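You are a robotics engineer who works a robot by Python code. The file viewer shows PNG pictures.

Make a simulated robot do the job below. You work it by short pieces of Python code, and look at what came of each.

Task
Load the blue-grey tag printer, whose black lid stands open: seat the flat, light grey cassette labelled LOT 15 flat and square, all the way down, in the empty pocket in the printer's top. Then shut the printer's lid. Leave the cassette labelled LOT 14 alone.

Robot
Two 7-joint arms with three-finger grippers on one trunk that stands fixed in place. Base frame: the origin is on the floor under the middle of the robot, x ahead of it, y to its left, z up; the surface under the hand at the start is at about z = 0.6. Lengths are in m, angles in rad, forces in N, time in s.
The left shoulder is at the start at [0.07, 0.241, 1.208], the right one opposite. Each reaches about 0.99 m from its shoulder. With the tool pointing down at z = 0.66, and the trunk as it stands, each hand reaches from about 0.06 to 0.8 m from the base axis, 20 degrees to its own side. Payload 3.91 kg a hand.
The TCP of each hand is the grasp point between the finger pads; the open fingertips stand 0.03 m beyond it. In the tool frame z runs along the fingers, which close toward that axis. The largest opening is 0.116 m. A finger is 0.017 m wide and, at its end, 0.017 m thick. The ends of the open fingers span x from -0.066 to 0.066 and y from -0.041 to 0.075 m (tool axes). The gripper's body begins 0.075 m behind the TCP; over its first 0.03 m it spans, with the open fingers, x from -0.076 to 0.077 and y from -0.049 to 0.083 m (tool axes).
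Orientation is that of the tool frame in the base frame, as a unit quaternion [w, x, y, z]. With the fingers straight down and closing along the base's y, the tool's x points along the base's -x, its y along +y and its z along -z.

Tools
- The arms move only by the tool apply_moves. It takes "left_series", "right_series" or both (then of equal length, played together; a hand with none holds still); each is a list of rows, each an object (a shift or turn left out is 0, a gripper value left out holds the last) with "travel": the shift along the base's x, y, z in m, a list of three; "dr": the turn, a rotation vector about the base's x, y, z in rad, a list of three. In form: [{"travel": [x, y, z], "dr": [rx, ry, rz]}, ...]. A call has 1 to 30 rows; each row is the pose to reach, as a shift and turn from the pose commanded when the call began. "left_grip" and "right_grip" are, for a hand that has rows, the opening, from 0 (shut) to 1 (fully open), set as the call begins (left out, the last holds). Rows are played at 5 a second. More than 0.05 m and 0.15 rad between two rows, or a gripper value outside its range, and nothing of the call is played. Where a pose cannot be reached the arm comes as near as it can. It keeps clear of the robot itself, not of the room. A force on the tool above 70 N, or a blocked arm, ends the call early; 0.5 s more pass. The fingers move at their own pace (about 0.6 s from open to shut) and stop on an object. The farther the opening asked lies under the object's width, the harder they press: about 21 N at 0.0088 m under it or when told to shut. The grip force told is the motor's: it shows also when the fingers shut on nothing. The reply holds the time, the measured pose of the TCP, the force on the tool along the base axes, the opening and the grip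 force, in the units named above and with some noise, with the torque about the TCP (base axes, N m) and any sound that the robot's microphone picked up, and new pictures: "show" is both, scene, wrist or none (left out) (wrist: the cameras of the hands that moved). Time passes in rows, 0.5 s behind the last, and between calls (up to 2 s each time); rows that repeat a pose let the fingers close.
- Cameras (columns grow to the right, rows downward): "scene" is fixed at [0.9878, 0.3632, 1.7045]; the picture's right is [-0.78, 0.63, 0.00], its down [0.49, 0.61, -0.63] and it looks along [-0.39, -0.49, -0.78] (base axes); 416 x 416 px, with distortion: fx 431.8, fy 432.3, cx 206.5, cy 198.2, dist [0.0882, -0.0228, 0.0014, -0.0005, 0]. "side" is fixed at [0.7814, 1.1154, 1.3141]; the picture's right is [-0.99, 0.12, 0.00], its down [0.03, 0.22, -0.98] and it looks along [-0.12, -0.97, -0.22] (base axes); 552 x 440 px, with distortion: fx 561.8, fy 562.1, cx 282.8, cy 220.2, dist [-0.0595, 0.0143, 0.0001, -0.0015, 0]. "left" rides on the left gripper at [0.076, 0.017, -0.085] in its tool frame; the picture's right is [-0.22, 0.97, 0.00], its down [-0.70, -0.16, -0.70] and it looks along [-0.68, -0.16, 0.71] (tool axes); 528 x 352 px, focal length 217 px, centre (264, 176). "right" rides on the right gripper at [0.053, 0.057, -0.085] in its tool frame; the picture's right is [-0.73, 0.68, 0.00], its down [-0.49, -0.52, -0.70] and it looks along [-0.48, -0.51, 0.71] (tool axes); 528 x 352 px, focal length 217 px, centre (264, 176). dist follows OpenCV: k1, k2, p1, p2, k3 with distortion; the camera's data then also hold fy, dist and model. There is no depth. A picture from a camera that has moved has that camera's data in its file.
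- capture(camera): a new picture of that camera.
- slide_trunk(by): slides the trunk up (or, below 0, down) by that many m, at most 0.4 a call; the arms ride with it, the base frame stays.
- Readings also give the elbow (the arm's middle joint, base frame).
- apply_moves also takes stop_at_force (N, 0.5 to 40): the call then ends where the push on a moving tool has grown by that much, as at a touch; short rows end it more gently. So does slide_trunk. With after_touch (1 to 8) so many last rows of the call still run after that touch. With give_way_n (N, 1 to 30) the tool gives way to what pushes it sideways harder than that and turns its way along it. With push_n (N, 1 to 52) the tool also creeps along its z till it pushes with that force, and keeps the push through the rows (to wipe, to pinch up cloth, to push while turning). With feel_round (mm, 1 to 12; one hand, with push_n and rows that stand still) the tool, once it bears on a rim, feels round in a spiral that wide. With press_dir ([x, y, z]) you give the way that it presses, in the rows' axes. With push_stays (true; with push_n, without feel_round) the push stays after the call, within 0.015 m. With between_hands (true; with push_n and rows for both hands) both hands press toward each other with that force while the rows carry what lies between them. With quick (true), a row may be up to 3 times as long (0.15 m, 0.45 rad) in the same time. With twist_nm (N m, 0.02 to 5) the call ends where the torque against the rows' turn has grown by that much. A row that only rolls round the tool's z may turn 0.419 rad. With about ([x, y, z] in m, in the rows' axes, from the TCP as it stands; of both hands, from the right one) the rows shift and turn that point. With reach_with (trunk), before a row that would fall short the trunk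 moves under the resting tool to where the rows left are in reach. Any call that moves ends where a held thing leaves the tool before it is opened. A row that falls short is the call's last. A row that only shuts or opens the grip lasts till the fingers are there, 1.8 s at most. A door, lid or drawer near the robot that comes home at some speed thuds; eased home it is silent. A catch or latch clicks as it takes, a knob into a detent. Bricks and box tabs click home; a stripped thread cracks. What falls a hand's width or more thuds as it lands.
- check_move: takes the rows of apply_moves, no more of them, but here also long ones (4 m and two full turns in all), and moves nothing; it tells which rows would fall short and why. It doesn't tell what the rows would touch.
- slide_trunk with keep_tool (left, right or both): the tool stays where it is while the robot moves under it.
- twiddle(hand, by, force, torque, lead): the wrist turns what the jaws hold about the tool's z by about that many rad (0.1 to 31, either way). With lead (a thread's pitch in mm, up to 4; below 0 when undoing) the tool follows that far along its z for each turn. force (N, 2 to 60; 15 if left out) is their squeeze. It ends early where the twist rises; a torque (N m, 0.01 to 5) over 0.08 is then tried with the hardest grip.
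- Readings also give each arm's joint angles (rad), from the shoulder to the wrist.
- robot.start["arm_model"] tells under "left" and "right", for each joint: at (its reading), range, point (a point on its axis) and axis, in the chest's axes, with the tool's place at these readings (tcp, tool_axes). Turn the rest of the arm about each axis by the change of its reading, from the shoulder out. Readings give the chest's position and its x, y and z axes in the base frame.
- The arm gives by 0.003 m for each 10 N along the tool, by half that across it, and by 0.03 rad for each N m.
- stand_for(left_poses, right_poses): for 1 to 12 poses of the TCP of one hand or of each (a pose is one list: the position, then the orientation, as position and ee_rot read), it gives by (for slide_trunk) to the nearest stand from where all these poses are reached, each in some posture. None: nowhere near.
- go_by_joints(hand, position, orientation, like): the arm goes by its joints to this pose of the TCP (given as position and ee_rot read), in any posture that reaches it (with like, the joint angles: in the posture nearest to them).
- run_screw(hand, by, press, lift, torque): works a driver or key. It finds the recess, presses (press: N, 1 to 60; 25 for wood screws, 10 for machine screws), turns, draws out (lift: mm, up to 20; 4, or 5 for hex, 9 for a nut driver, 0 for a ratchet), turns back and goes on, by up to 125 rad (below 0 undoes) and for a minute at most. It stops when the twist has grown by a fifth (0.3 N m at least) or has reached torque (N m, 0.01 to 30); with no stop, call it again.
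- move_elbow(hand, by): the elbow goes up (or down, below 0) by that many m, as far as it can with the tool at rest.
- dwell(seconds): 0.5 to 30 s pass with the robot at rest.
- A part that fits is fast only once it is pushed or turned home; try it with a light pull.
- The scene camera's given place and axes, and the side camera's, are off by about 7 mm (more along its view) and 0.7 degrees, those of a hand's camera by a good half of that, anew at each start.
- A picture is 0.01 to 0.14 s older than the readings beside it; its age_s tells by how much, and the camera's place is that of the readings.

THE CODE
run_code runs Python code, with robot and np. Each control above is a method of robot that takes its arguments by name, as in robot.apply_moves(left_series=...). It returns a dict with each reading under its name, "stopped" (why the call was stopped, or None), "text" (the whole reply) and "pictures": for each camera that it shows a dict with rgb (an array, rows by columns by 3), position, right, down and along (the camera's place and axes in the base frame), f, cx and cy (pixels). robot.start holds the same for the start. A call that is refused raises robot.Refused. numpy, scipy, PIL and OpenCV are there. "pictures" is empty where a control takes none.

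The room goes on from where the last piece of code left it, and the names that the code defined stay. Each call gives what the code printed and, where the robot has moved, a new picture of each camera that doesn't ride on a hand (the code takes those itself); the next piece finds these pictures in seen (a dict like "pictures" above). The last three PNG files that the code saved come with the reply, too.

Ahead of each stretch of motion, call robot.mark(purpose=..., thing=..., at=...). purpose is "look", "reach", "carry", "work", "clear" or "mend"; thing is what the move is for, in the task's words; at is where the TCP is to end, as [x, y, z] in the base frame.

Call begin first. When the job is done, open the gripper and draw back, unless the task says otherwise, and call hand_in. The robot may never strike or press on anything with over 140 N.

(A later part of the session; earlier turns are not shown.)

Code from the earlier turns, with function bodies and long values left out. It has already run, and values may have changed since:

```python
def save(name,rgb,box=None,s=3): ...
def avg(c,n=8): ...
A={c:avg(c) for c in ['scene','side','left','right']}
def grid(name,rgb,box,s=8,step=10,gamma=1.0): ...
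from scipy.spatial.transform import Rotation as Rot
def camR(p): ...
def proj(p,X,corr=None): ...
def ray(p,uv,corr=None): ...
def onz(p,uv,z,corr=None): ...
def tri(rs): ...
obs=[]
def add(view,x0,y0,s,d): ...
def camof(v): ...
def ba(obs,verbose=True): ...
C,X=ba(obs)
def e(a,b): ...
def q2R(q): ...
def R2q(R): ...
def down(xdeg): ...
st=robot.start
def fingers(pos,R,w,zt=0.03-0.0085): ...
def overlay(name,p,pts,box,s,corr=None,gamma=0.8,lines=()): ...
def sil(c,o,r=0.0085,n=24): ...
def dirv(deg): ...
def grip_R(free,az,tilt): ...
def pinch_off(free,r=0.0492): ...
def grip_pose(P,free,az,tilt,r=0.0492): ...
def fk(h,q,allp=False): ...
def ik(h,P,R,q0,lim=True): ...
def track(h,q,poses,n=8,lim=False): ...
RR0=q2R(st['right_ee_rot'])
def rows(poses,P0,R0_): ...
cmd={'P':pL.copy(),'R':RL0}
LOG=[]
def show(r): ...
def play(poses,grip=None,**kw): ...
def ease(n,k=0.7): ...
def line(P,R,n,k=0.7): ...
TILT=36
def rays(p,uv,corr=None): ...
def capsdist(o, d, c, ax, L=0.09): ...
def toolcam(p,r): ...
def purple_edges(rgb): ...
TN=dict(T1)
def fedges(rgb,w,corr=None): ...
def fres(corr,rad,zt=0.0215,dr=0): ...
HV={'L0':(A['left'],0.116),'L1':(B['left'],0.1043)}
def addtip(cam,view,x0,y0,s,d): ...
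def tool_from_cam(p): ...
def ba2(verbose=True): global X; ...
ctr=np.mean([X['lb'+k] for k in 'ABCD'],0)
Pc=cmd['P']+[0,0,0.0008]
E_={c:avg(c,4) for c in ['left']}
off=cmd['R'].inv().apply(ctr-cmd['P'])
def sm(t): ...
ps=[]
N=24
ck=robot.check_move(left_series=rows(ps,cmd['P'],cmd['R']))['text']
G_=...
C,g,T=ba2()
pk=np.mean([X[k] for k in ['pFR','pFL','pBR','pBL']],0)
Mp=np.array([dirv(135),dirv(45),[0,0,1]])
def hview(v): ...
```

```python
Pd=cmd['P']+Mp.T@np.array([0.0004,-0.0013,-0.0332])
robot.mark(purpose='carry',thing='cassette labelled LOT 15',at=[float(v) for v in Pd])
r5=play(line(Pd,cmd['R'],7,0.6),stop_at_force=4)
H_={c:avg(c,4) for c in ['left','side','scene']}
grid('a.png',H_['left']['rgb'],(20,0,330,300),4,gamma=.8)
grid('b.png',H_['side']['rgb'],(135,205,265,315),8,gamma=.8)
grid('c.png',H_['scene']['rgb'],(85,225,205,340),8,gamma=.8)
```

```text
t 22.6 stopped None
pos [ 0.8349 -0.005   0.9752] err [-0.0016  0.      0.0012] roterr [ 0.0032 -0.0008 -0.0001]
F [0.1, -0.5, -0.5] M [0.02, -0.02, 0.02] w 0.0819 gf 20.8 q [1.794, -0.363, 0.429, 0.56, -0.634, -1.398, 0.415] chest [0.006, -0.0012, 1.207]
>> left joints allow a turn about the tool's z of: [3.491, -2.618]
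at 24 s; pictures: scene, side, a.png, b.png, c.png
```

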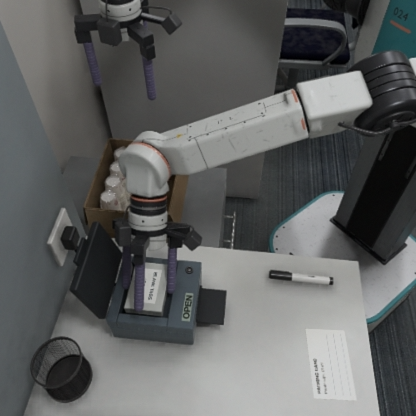

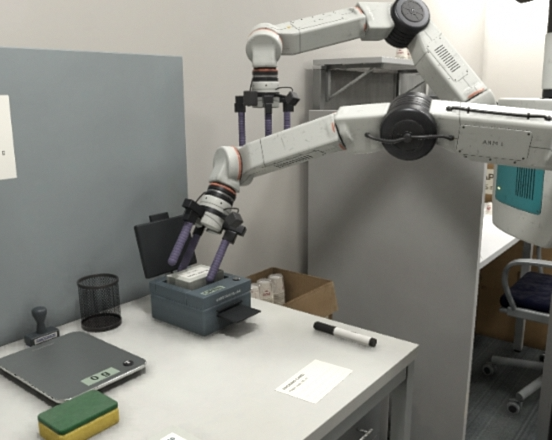

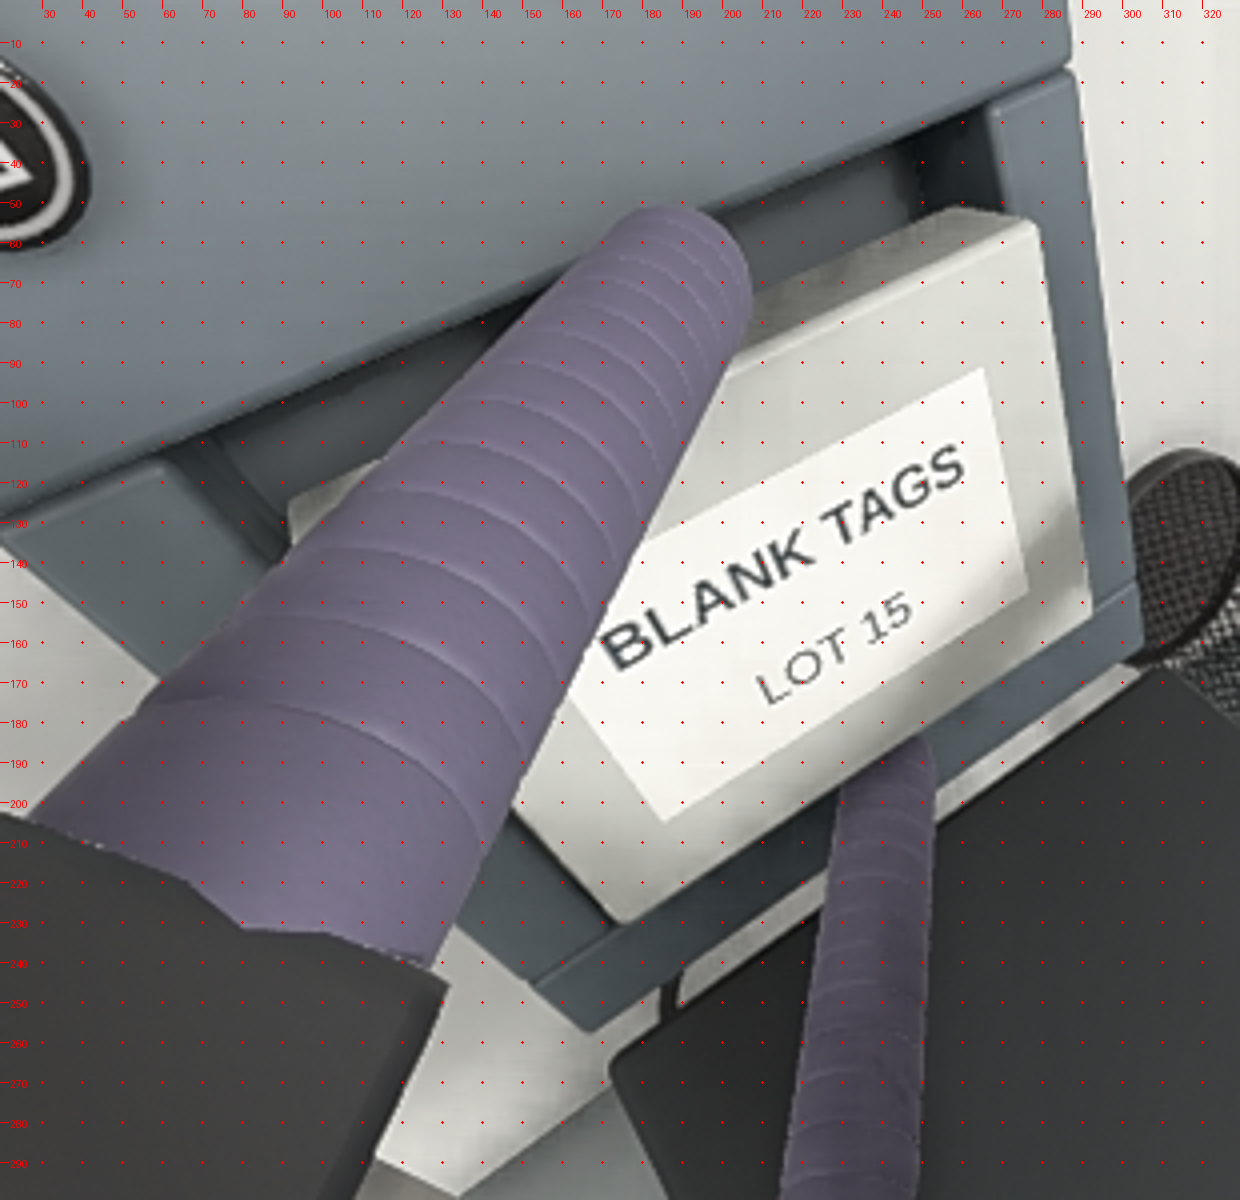

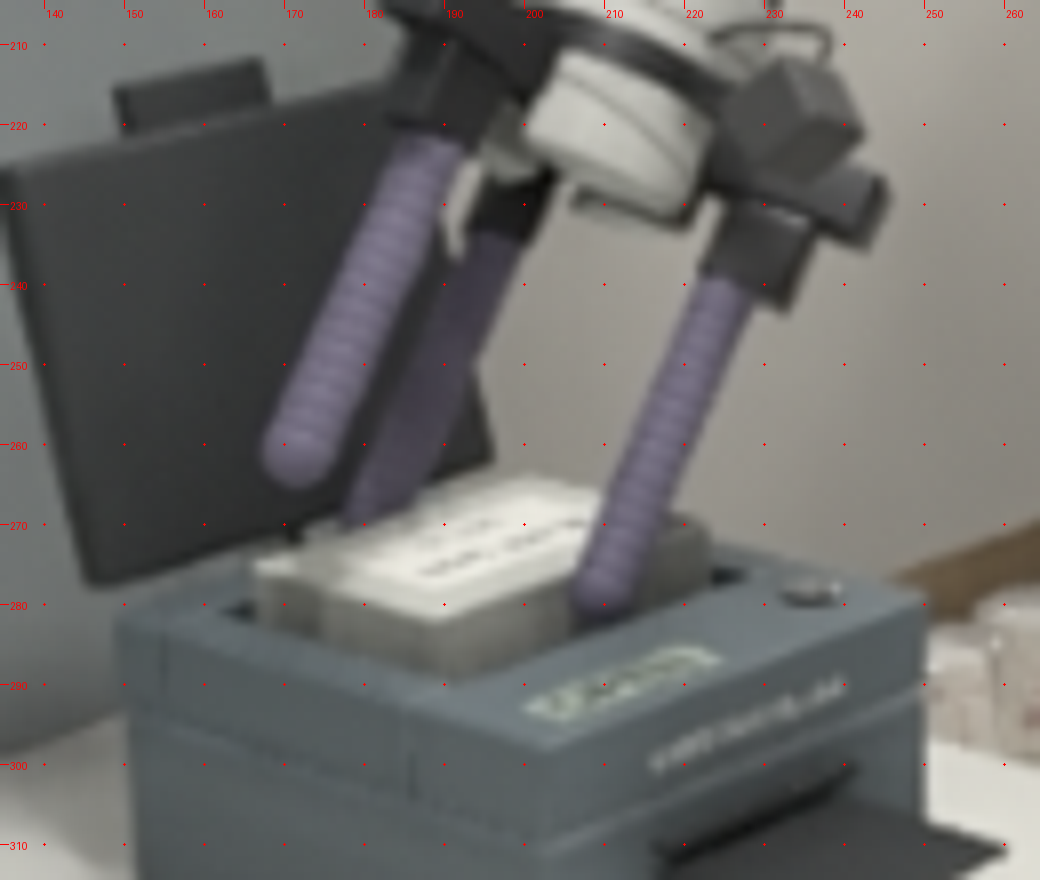

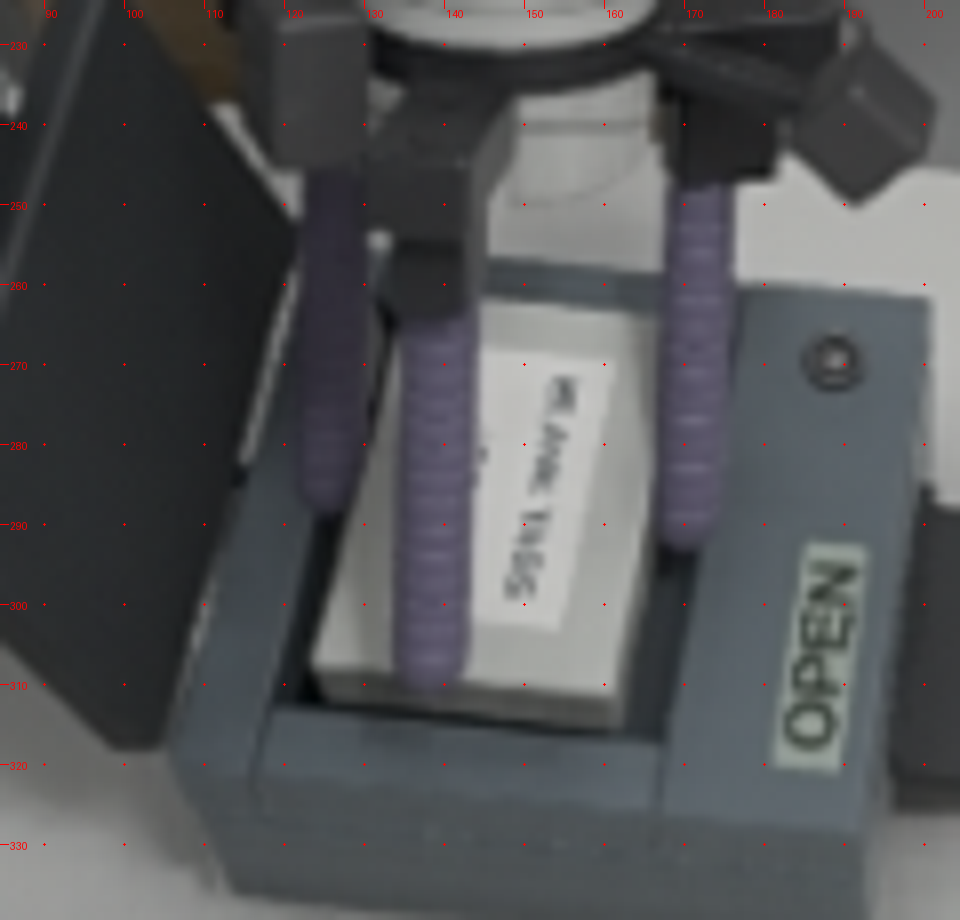

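```python
Pr=cmd['P']+[0,0,0.0007]
robot.mark(purpose='clear',thing='cassette labelled LOT 15',at=[float(v) for v in Pr])
r6=play([(Pr,cmd['R'])]*2,grip=0.745)
I_={c:avg(c,6) for c in ['left','side','scene','right']}
grid('a.png',I_['left']['rgb'],(20,0,330,300),4,gamma=.8)
grid('b.png',I_['side']['rgb'],(135,205,265,315),8,gamma=.8)
grid('c.png',I_['scene']['rgb'],(85,225,205,340),8,gamma=.8)
```

```text
t 24.3 stopped None
pos [ 0.836  -0.0046  0.9766] err [-0.0005  0.0004  0.0019] roterr [ 0.0042  0.0016 -0.0012]
F [-0.2, 0.0, 1.0] M [0.0, 0.03, -0.01] w 0.0859 gf 0.0 q [1.792, -0.363, 0.431, 0.553, -0.632, -1.403, 0.414] chest [0.0059, -0.0012, 1.207]
>> left joints allow a turn about the tool's z of: [3.491, -2.618]
at 24 s; pictures: scene, side, a.png, b.png, c.png
```

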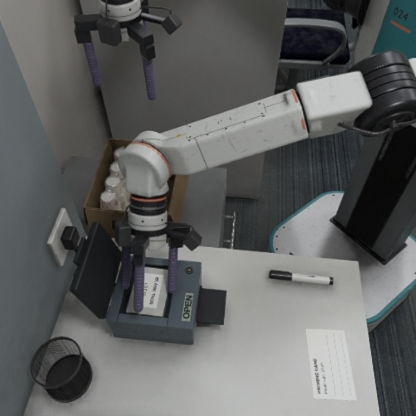

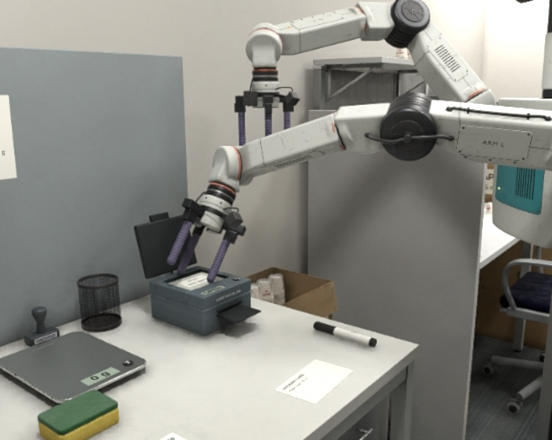

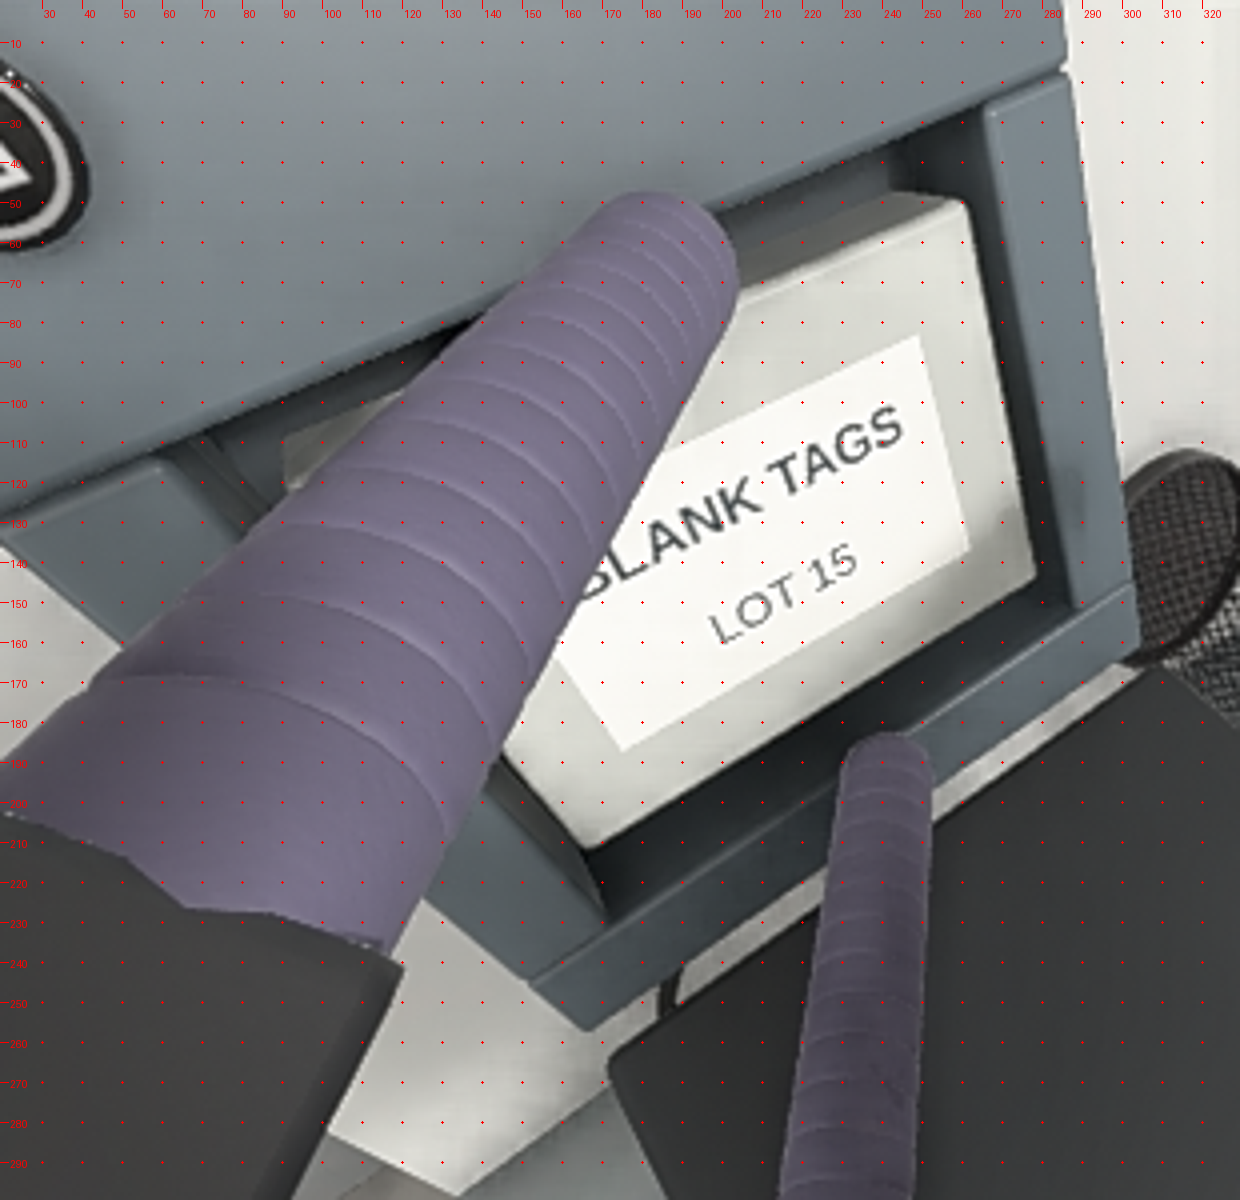

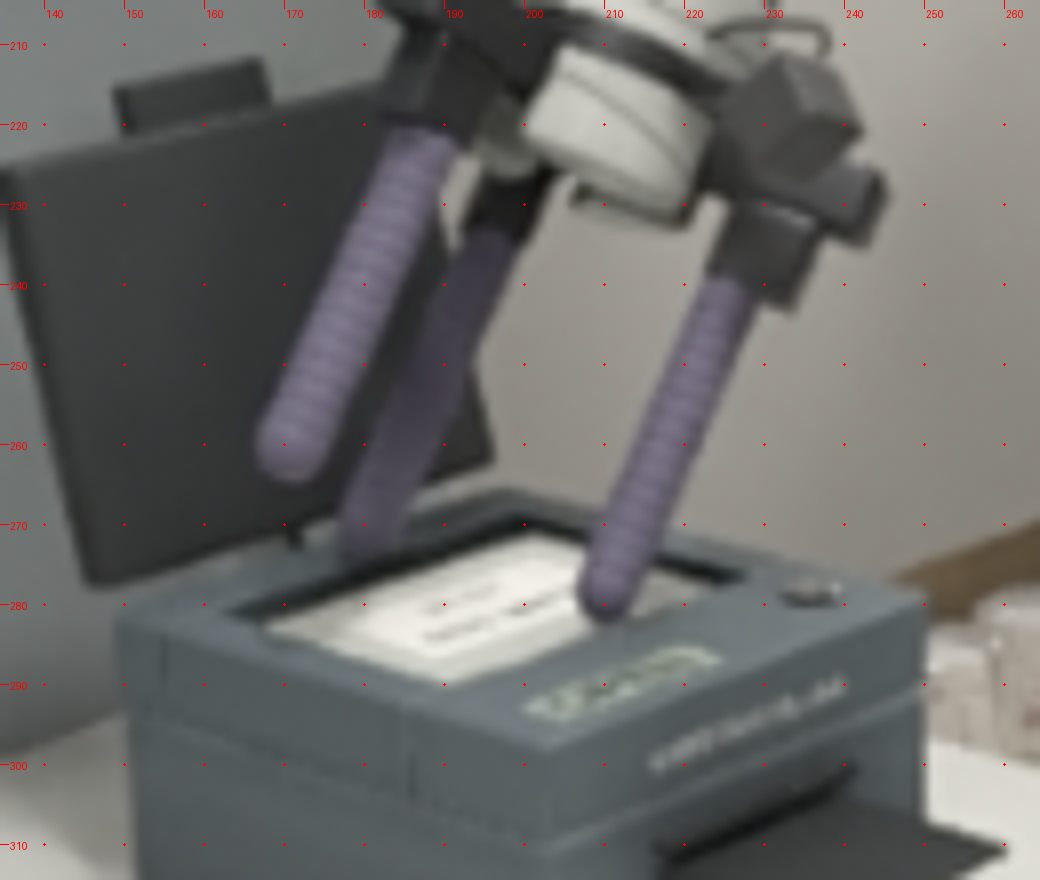

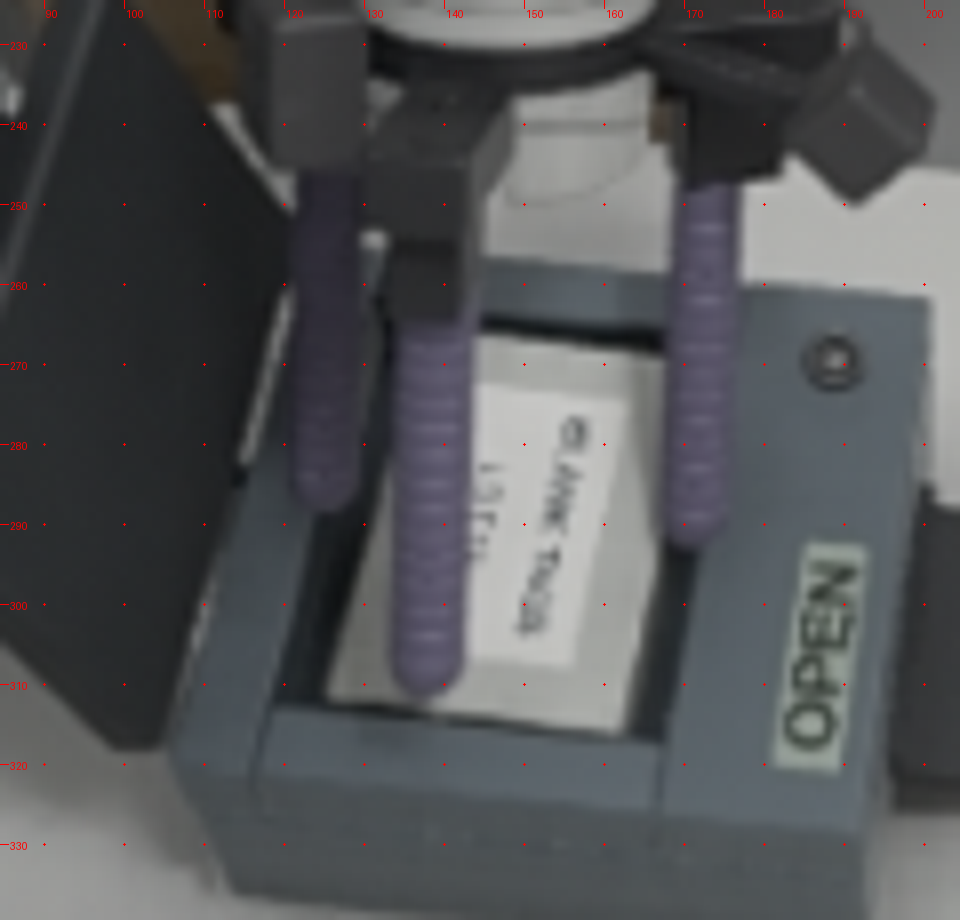

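```python
HV['L4']=(I_['left'],0.0859)
add('L4',20,0,4,dict(pFR=(161,457),pFL=(984,106),pBL=(1075,609),pBR=(606,925),hR=(606,1062),tBR=(587,1034),tBL=(1142,645),hL=(1156,667),sB=(919,334),sC=(970,548),sD=(622,753),qB=(966,202),qC=(1037,575),qD=(589,852)))
add('scene',85,225,8,dict(sB=(571,667),qB=(624,736),qC=(325,697)))
add('side',135,205,8,dict(qD=(533,528),qC=(258,622)))
# lid tab, upper inner corners
add('scene',60,215,8,dict(aR=(189,184),aL=(124,380),aLo=(106,374),lLo=(77,596),lRo=(272,54)))
add('side',125,205,8,dict(aR=(345,61),aL=(204,92),aLo=(191,86),lLo=(71,169)))
add('L0',110,105,8,dict(aR=(240,1119),aL=(429,1166)))
C,g,T=ba2(False)
pk=np.mean([X[k] for k in ['pFR','pFL','pBR','pBL']],0);print(pk)
U=lambda P:(np.array(P)-pk)@Mp.T
W=lambda u:pk+np.array(u)@Mp
for k in ['pFR','pFL','pBR','pBL','fBR','qB','qC','qD','sB','tBR','tBL','tFR','tFL','hR','hL','lR','lL','lLo','aR','aL','aLo','btn']: print(k,U(X[k]))
S=[U(onz(hview('L4'),uv,X['sB'][2],C['left'])) for v,k,uv in obs if v=='L4' and k[0]=='s'];print(np.array(S),np.linalg.norm(S[0]-S[1]),np.linalg.norm(S[2]-S[1]))
print('table back corner',U(onz(hview('L0'),(114.3,176),0.852,C['left'])))
print(U(fingers(*T['L4'],.0859)),T['L4'][0]-cmd['P'])
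save('a.png',I_['left']['rgb'],None,2)
grid('b.png',I_['right']['rgb'],(380,0,528,130),7,gamma=.7)
```

```text
[ 0.8309 -0.0112  0.9355]
pFR [ 0.0449 -0.0528 -0.0004]
pFL [0.0452 0.0534 0.0008]
pBR [-0.0459 -0.0537 -0.0009]
pBL [-0.0441  0.0531  0.0004]
fBR [-0.0462 -0.0527 -0.0232]
qB [ 0.0339  0.0504 -0.0039]
qC [-0.0344  0.0484 -0.0034]
qD [-0.0306 -0.0479 -0.0013]
sB [ 0.0202  0.0361 -0.0021]
tBR [-0.0658 -0.0689 -0.0003]
tBL [-0.0654  0.0695  0.0004]
tFR [ 0.0921 -0.0695 -0.0005]
tFL [ 0.0925  0.0692 -0.0001]
hR [-0.0675 -0.0679  0.0066]
hL [-0.0679  0.0682  0.006 ]
lR [-0.0953 -0.0679  0.1125]
lL [-0.0965  0.0683  0.1119]
lLo [-0.1065  0.0681  0.1118]
aR [-0.108  -0.0249  0.1241]
aL [-0.1068  0.025   0.1246]
aLo [-0.1107  0.0248  0.1255]
btn [ 0.0705 -0.0477  0.002 ]
[[ 0.0202  0.0361 -0.0021]
 [-0.0189  0.0348 -0.0021]
 [-0.0177 -0.0347 -0.0021]] 0.039136519036495857 0.06948358067907716
table back corner [-0.1885 -0.1596 -0.0835]
[[-0.0007  0.0628  0.0548]
 [ 0.0442  0.0006  0.0094]
 [-0.0449  0.0003  0.0092]] [ 0.0008 -0.0005  0.0027]
at 24 s; pictures: a.png, b.png
```

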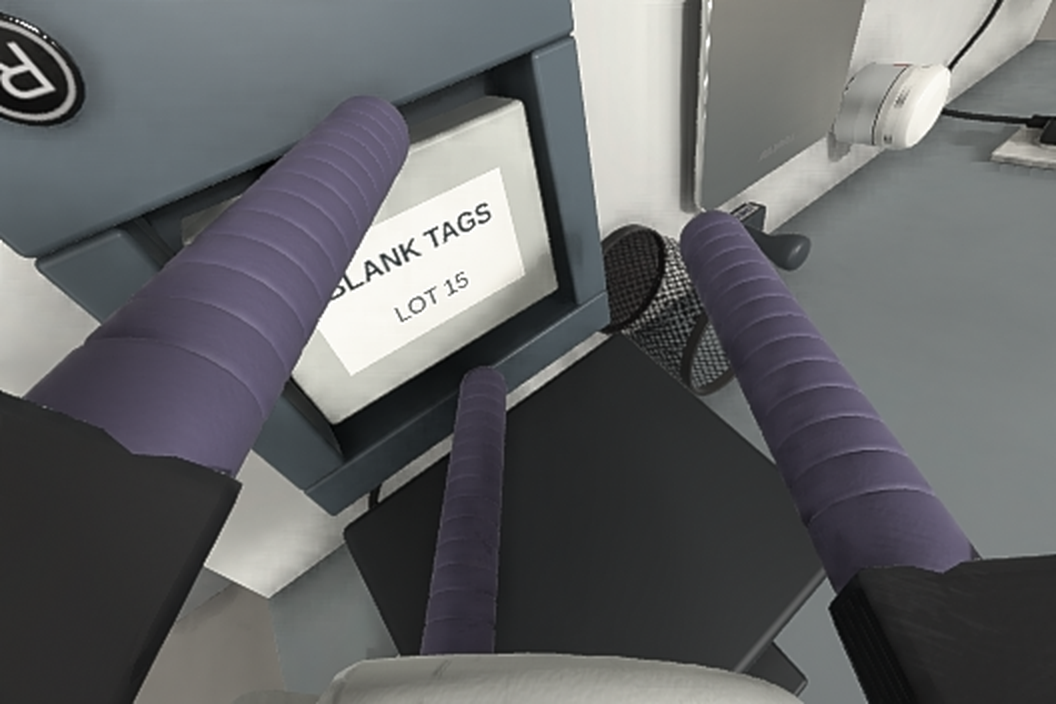

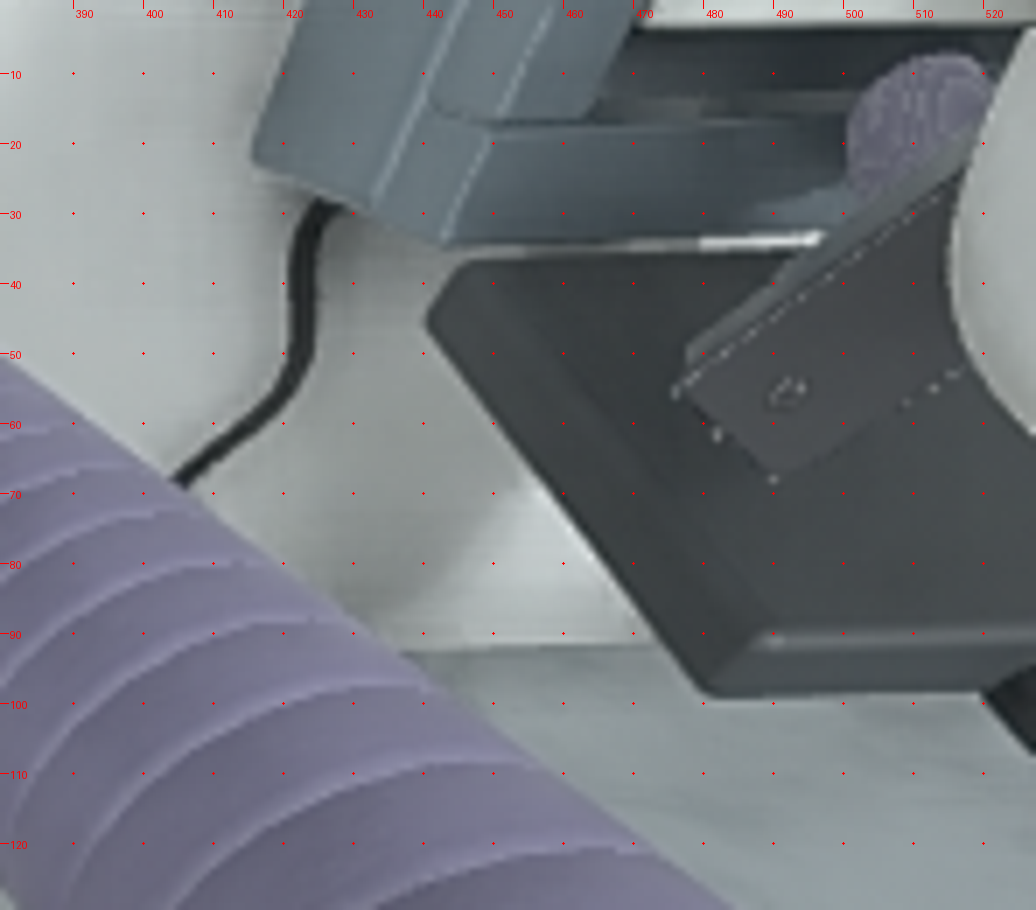

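```python
cs={'scene':C['scene'],'side':C['side']}
px=lambda X_,Y_,x0,y0,s:(X_/s+x0-.5,Y_/s+y0-.5)
def tri2(a,b): return tri([ray(A['scene'],a,C['scene']),ray(A['side'],b,C['side'])])
print('plug',U(tri([ray(A['scene'],(72,233),C['scene']),ray(hview('L0'),(122,222),C['left'])])))
print('box corners',tri2((84,207),(272.5,267)),tri2((170,215),(332,281)))
FR_=fingers(st['right_position'],RR0,.116)
print('right tips off',tri2(px(267,577,60,0,7),px(157,953,220,10,7))-FR_[2],tri2(px(647,673,60,0,7),px(341,977,220,10,7))-FR_[0])
print(r6['right_position'],st['right_position'],r6['right_ee_rot'],r6['right_joint angles'])
cmdR={'P':np.mean([r['right_position'] for r in LOG],0),'R':RR0};print(cmdR['P'])
rL=0.031;wL=2*(rL-.0085)
RLid=grip_R(3,47,65)
hinge=np.array([-0.0705,0.004]);TH=0.0075   # outer face from hinge plane
def pusher(phi,rho,v=-0.055,gap=0):
    a=np.radians(phi);n=TH+.0085+gap
    return W([hinge[0]+rho*np.cos(a)-n*np.sin(a),v,hinge[1]+rho*np.sin(a)+n*np.cos(a)])
def lidpose(phi,rho,v=-0.055,gap=0,R=None):
    R=RLid if R is None else R
    return pusher(phi,rho,v,gap)-fingers([0,0,0],R,wL)[1],R
Pin=lidpose(105,.099,gap=.011)[0]
print(U(fingers(Pin,RLid,wL)),'cam',U(Pin+RLid.apply([.058,.063,-.093])))
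zt=RLid.apply([0,0,1])
kp=[(Pin-0.06*zt,RLid),(Pin,RLid),lidpose(90,.098),lidpose(55,.072),lidpose(30,.09),lidpose(0,.09)]
track('right',np.array(r6['right_joint angles']),kp)
print(robot.check_move(left_series=rows([(np.array([.62,.2,1.12]),cmd['R'])]*len(kp),cmd['P'],cmd['R']),right_series=rows(kp,cmdR['P'],cmdR['R']))['text'])
print(np.linalg.norm((RLid*RR0.inv()).as_rotvec()))
```

```text
plug [-0.1621 -0.0792  0.0549]
box corners [ 0.7199 -0.3588  0.83  ] [ 0.5734 -0.2042  0.8281]
right tips off [0.0017 0.0012 0.0011] [ 0.0018 -0.0006  0.0011]
[0.6545, -0.2831, 1.2026] [0.6535, -0.2812, 1.2029] [-0.001, 0.0, 1.0, 0.0] [2.625, 0.361, 0.325, 1.415, 2.192, 1.58, 2.925]
[ 0.6544 -0.283   1.2027]
[[-0.0685 -0.0569  0.0926]
 [-0.1222 -0.055   0.0926]
 [-0.0947 -0.0363  0.1348]] cam [-0.0744 -0.1885  0.081 ]
  q [1.7  0.86 1.29 1.46 2.25 0.41 1.76] err 0.0 0.0 elbow [ 0.334 -0.5    1.234] wrist [ 0.674 -0.317  1.172]
  q [1.62 0.71 1.33 1.3  2.28 0.4  1.72] err 0.0 0.0 elbow [ 0.371 -0.458  1.215] wrist [ 0.711 -0.277  1.146]
  q [1.72 0.72 1.21 1.42 2.26 0.29 1.89] err 0.0 0.0 elbow [ 0.367 -0.461  1.241] wrist [ 0.686 -0.252  1.156]
  q [1.79 0.69 1.05 1.54 2.27 0.1  2.04] err 0.0 0.0 elbow [ 0.37  -0.454  1.259] wrist [ 0.654 -0.22   1.126]
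  q [ 1.92  0.61  0.87  1.64  2.38 -0.08  2.15] err 0.0 0.0 elbow [ 0.375 -0.433  1.296] wrist [ 0.625 -0.191  1.117]
  q [ 1.87  0.57  0.82  1.66  2.42 -0.2   2.16] err 0.0 0.0 elbow [ 0.386 -0.42   1.282] wrist [ 0.611 -0.177  1.074]
every row is in reach
1.6998352645265635
at 24 s; pictures: scene, side
```

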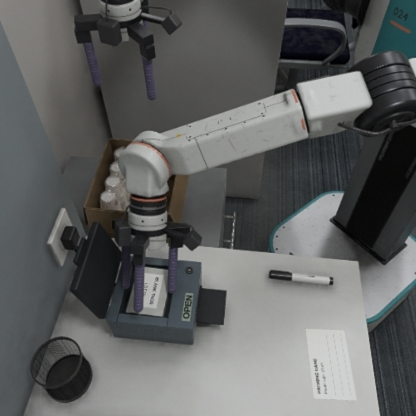

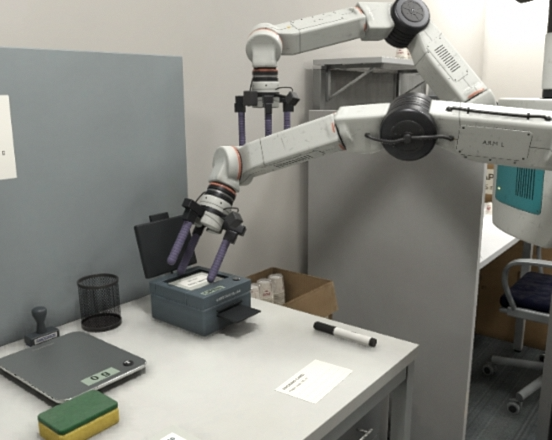

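```python
RLid=grip_R(3,41,65);zt=RLid.apply([0,0,1])
offR=np.array([0.0009,0.002,0.0012])   # seen fingertip minus commanded
def lidpose(phi,rho,v=-0.056,gap=0,R=None):
    R=RLid if R is None else R
    return pusher(phi,rho,v,gap)-fingers([0,0,0],R,wL)[1]-offR,R
Pin=lidpose(105,.098,-0.058,gap=.010)[0]
def bez(Ps,t):
    Ps=[np.array(p,float) for p in Ps]
    while len(Ps)>1: Ps=[a+(b-a)*t for a,b in zip(Ps,Ps[1:])]
    return Ps[0]
N=22;psL=[];psR=[];rv=(RLid*cmdR['R'].inv()).as_rotvec();Lend=np.array([.61,.20,1.12])
for t in np.linspace(0,1,N+1)[1:]:
    psL.append((bez([cmd['P'],cmd['P']+[-.01,.01,.12],Lend],sm(t/.65)),cmd['R']))
    s_=np.clip((t-.1)/.7,0,1);s_=.6*s_+.4*sm(s_)
    psR.append((bez([cmdR['P'],Pin-.12*zt,Pin],sm((t-.1)/.9)),Rot.from_rotvec(rv*s_)*cmdR['R']))
print(max(np.linalg.norm((a[1]*b[1].inv()).as_rotvec()) for a,b in zip(psR,psR[1:])),max(np.linalg.norm(a[0]-b[0]) for a,b in zip(psL,psL[1:])))
for (P,R),(PL_,_) in list(zip(psR,psL))[5::2]:
    print(U(fingers(P,R,wL)).round(3).tolist(),'rail',U(fingers(P,R,.155,-.09))[1].round(3),'L',U(PL_).round(2))
ck=robot.check_move(left_series=rows(psL,cmd['P'],cmd['R']),right_series=rows(psR,cmdR['P'],cmdR['R']))['text'];print(ck)
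def showR(r):
    print('t',r['time'],'stopped',r['stopped'])
    P=np.array(r['right_position']);R=q2R(r['right_ee_rot'])
    print('pos',P,'err',P-cmdR['P'],'roterr',(R*cmdR['R'].inv()).as_rotvec())
    print('F',r['right_contact_force'],'M',r['right_moment'],'w',r['right_gripper_width'],'gf',r['right_grasp_force'],'q',r['right_joint angles'])
    for l in r['text'].splitlines():
        if not l.startswith(('left_','right_','time','chest','trunk')): print('>>',l)
if ck.startswith('every'):
    robot.mark(purpose='reach',thing="printer's lid",at=[float(v) for v in Pin])
    r7=robot.apply_moves(left_series=rows(psL,cmd['P'],cmd['R']),right_series=rows(psR,cmdR['P'],cmdR['R']),right_grip=wL/.116,left_grip=0.745)
    if r7['stopped'] is None:
        cmd['P']=psL[-1][0];cmdR['P'],cmdR['R']=psR[-1]
    showR(r7)
    J_={c:avg(c,5) for c in ['side','scene','right']}
    save('a.png',J_['right']['rgb'],None,2)
    Fp=fingers(cmdR['P']+offR,cmdR['R'],wL)
    overlay('b.png',J_['side'],np.vstack([sil(f,J_['side']['position']) for f in Fp]),(125,170,275,320),7,C['side'])
    overlay('c.png',J_['scene'],np.vstack([sil(f,J_['scene']['position']) for f in Fp]),(50,170,210,340),7,C['scene'])
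```

```text
0.12659205650948957 0.041847101292401254
[[-0.047, -0.27, 0.227], [-0.073, -0.317, 0.22], [-0.101, -0.272, 0.234]] rail [-0.057 -0.394  0.317] L [0.05 0.01 0.12]
[[-0.05, -0.241, 0.206], [-0.084, -0.282, 0.197], [-0.102, -0.237, 0.219]] rail [-0.072 -0.374  0.28 ] L [0.11 0.   0.15]
[[-0.054, -0.207, 0.182], [-0.095, -0.241, 0.172], [-0.103, -0.197, 0.202]] rail [-0.09  -0.344  0.24 ] L [ 0.19 -0.    0.17]
[[-0.058, -0.171, 0.157], [-0.105, -0.196, 0.148], [-0.101, -0.156, 0.185]] rail [-0.111 -0.308  0.201] L [ 0.27 -0.    0.18]
[[-0.061, -0.136, 0.135], [-0.112, -0.152, 0.129], [-0.099, -0.119, 0.169]] rail [-0.131 -0.268  0.168] L [ 0.3  -0.01  0.18]
[[-0.064, -0.105, 0.116], [-0.117, -0.113, 0.113], [-0.096, -0.087, 0.155]] rail [-0.149 -0.23   0.142] L [ 0.31 -0.01  0.18]
[[-0.066, -0.08, 0.102], [-0.12, -0.083, 0.102], [-0.095, -0.062, 0.144]] rail [-0.16  -0.199  0.124] L [ 0.31 -0.01  0.18]
[[-0.068, -0.063, 0.094], [-0.121, -0.066, 0.094], [-0.096, -0.045, 0.136]] rail [-0.161 -0.182  0.116] L [ 0.31 -0.01  0.18]
[[-0.068, -0.056, 0.091], [-0.122, -0.06, 0.091], [-0.096, -0.039, 0.133]] rail [-0.161 -0.176  0.113] L [ 0.31 -0.01  0.18]
every row is in reach
t 29.8 stopped None
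pos [ 0.8452 -0.1269  1.0494] err [-0.002   0.0011 -0.    ] roterr [-0.0001 -0.     -0.0054]
F [-1.4, -0.8, -0.6] M [0.0, 0.04, -0.01] w 0.0457 gf 0.1 q [1.768, 0.71, 1.122, 1.422, 2.1, 0.18, 2.178]
>> left joints allow a turn about the tool's z of: [4.014, -1.745]
>> right joints allow a turn about the tool's z of: [1.396, -5.236]
at 30 s; pictures: scene, side, a.png, b.png, c.png
```

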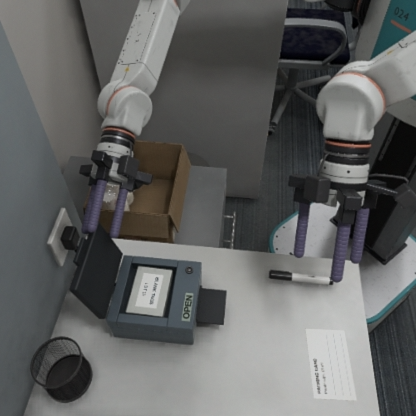

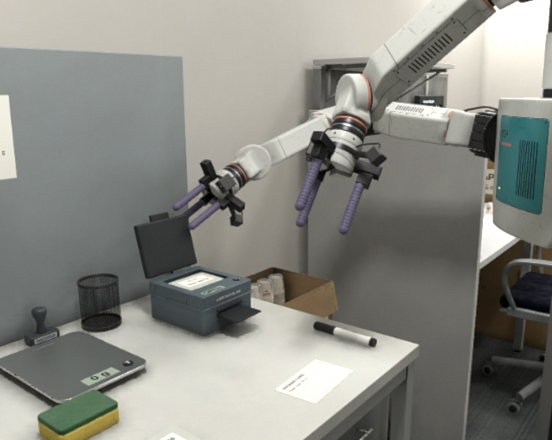

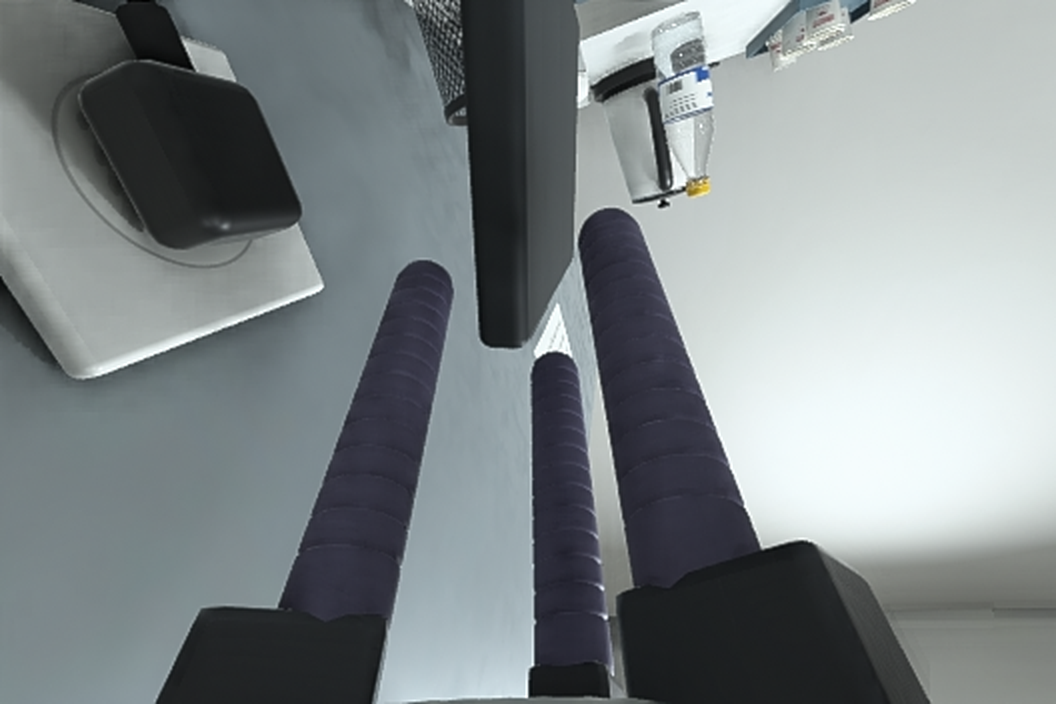

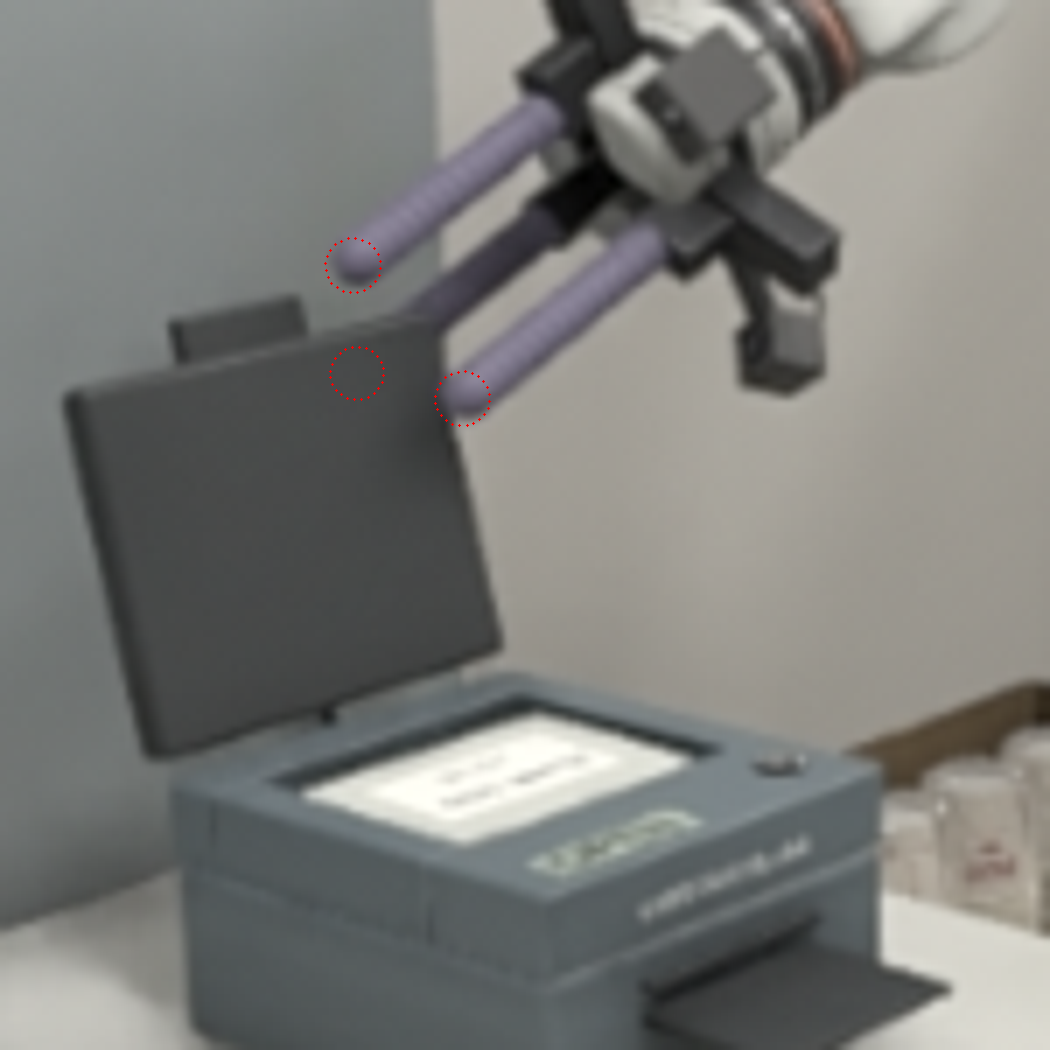

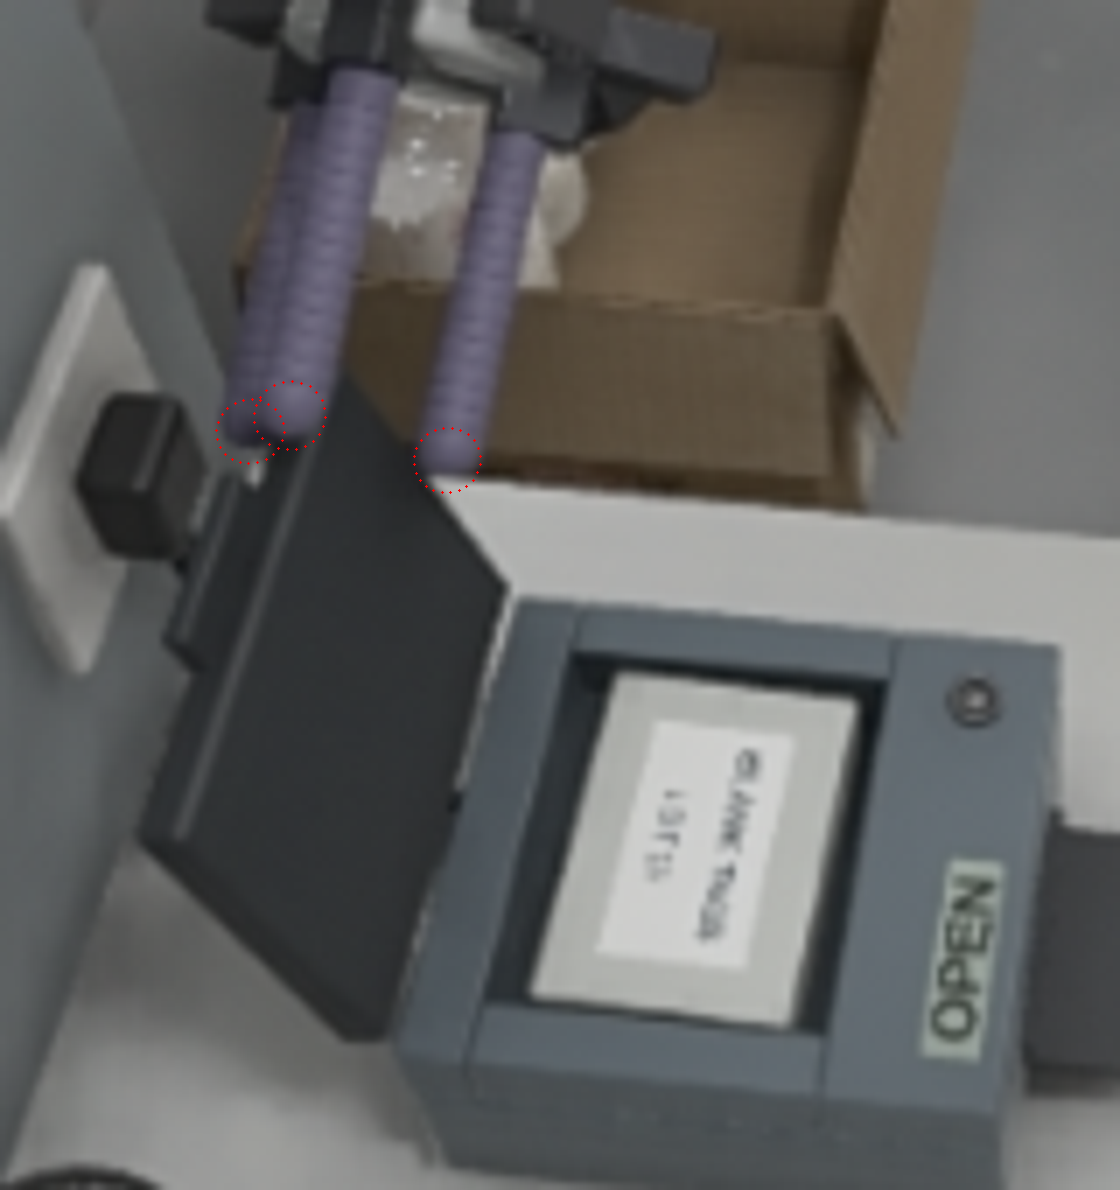

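```python
def playR(poses,grip=None,**kw):
    rw=rows(poses,cmdR['P'],cmdR['R'])
    ck=robot.check_move(right_series=rw)['text']
    if not ck.startswith('every'): print(ck);return None
    a=dict(right_series=rw,**kw)
    if grip is not None: a['right_grip']=float(grip)
    r=robot.apply_moves(**a);LOG.append(r)
    if r['stopped'] is None: cmdR['P'],cmdR['R']=np.array(poses[-1][0]),poses[-1][1]
    else: cmdR['P'],cmdR['R']=np.array(r['right_position']),q2R(r['right_ee_rot'])
    showR(r);return r
ps=[lidpose(105,.098,-.0565,gap=.006),lidpose(105,.098,-.055,gap=0)]
for phi in [100,95,89,83,77,71,66,62,60]:
    ps.append(lidpose(phi,min(.098,.102-.0537*np.cos(np.radians(phi))),-.055))
robot.mark(purpose='work',thing="printer's lid",at=[float(v) for v in lidpose(0,.09)[0]])
r8=playR(ps)
def lidlines(phi):
    a=np.radians(phi-105);Rm=np.array([[np.cos(a),-np.sin(a)],[np.sin(a),np.cos(a)]])
    pr=[hinge+Rm@(np.array(p)-hinge) for p in [(-.0677,.0063),(-.096,.1122),(-.1065,.1094),(-.0782,.0035),(-.0677,.0063)]]
    L=[np.array([W([p[0],v,p[1]]) for p in pr]) for v in (-.069,.069)]
    return L+[np.array([L[0][i],L[1][i]]) for i in range(4)]
def look(phi):
    global J_
    J_={c:avg(c,4) for c in ['side','scene','right']}
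    save('a.png',J_['right']['rgb'],None,2)
    Fp=fingers(cmdR['P']+offR,cmdR['R'],wL)
    overlay('b.png',J_['side'],np.vstack([sil(f,J_['side']['position']) for f in Fp]),(125,190,295,340),6,C['side'],lines=lidlines(phi))
    overlay('c.png',J_['scene'],np.vstack([sil(f,J_['scene']['position']) for f in Fp]),(70,190,230,350),6,C['scene'],lines=lidlines(phi))
look(60)
```

```text
t 32.3 stopped None
pos [ 0.7943 -0.0722  1.0383] err [-0.0026  0.0012  0.0037] roterr [0.002  0.0005 0.0025]
F [-0.1, 0.2, 0.4] M [0.01, -0.01, 0.01] w 0.0457 gf 0.2 q [2.049, 0.538, 0.693, 1.618, 2.295, -0.178, 2.457]
>> right joints allow a turn about the tool's z of: [1.222, -3.665]
at 32 s; pictures: scene, side, a.png, b.png, c.png
```

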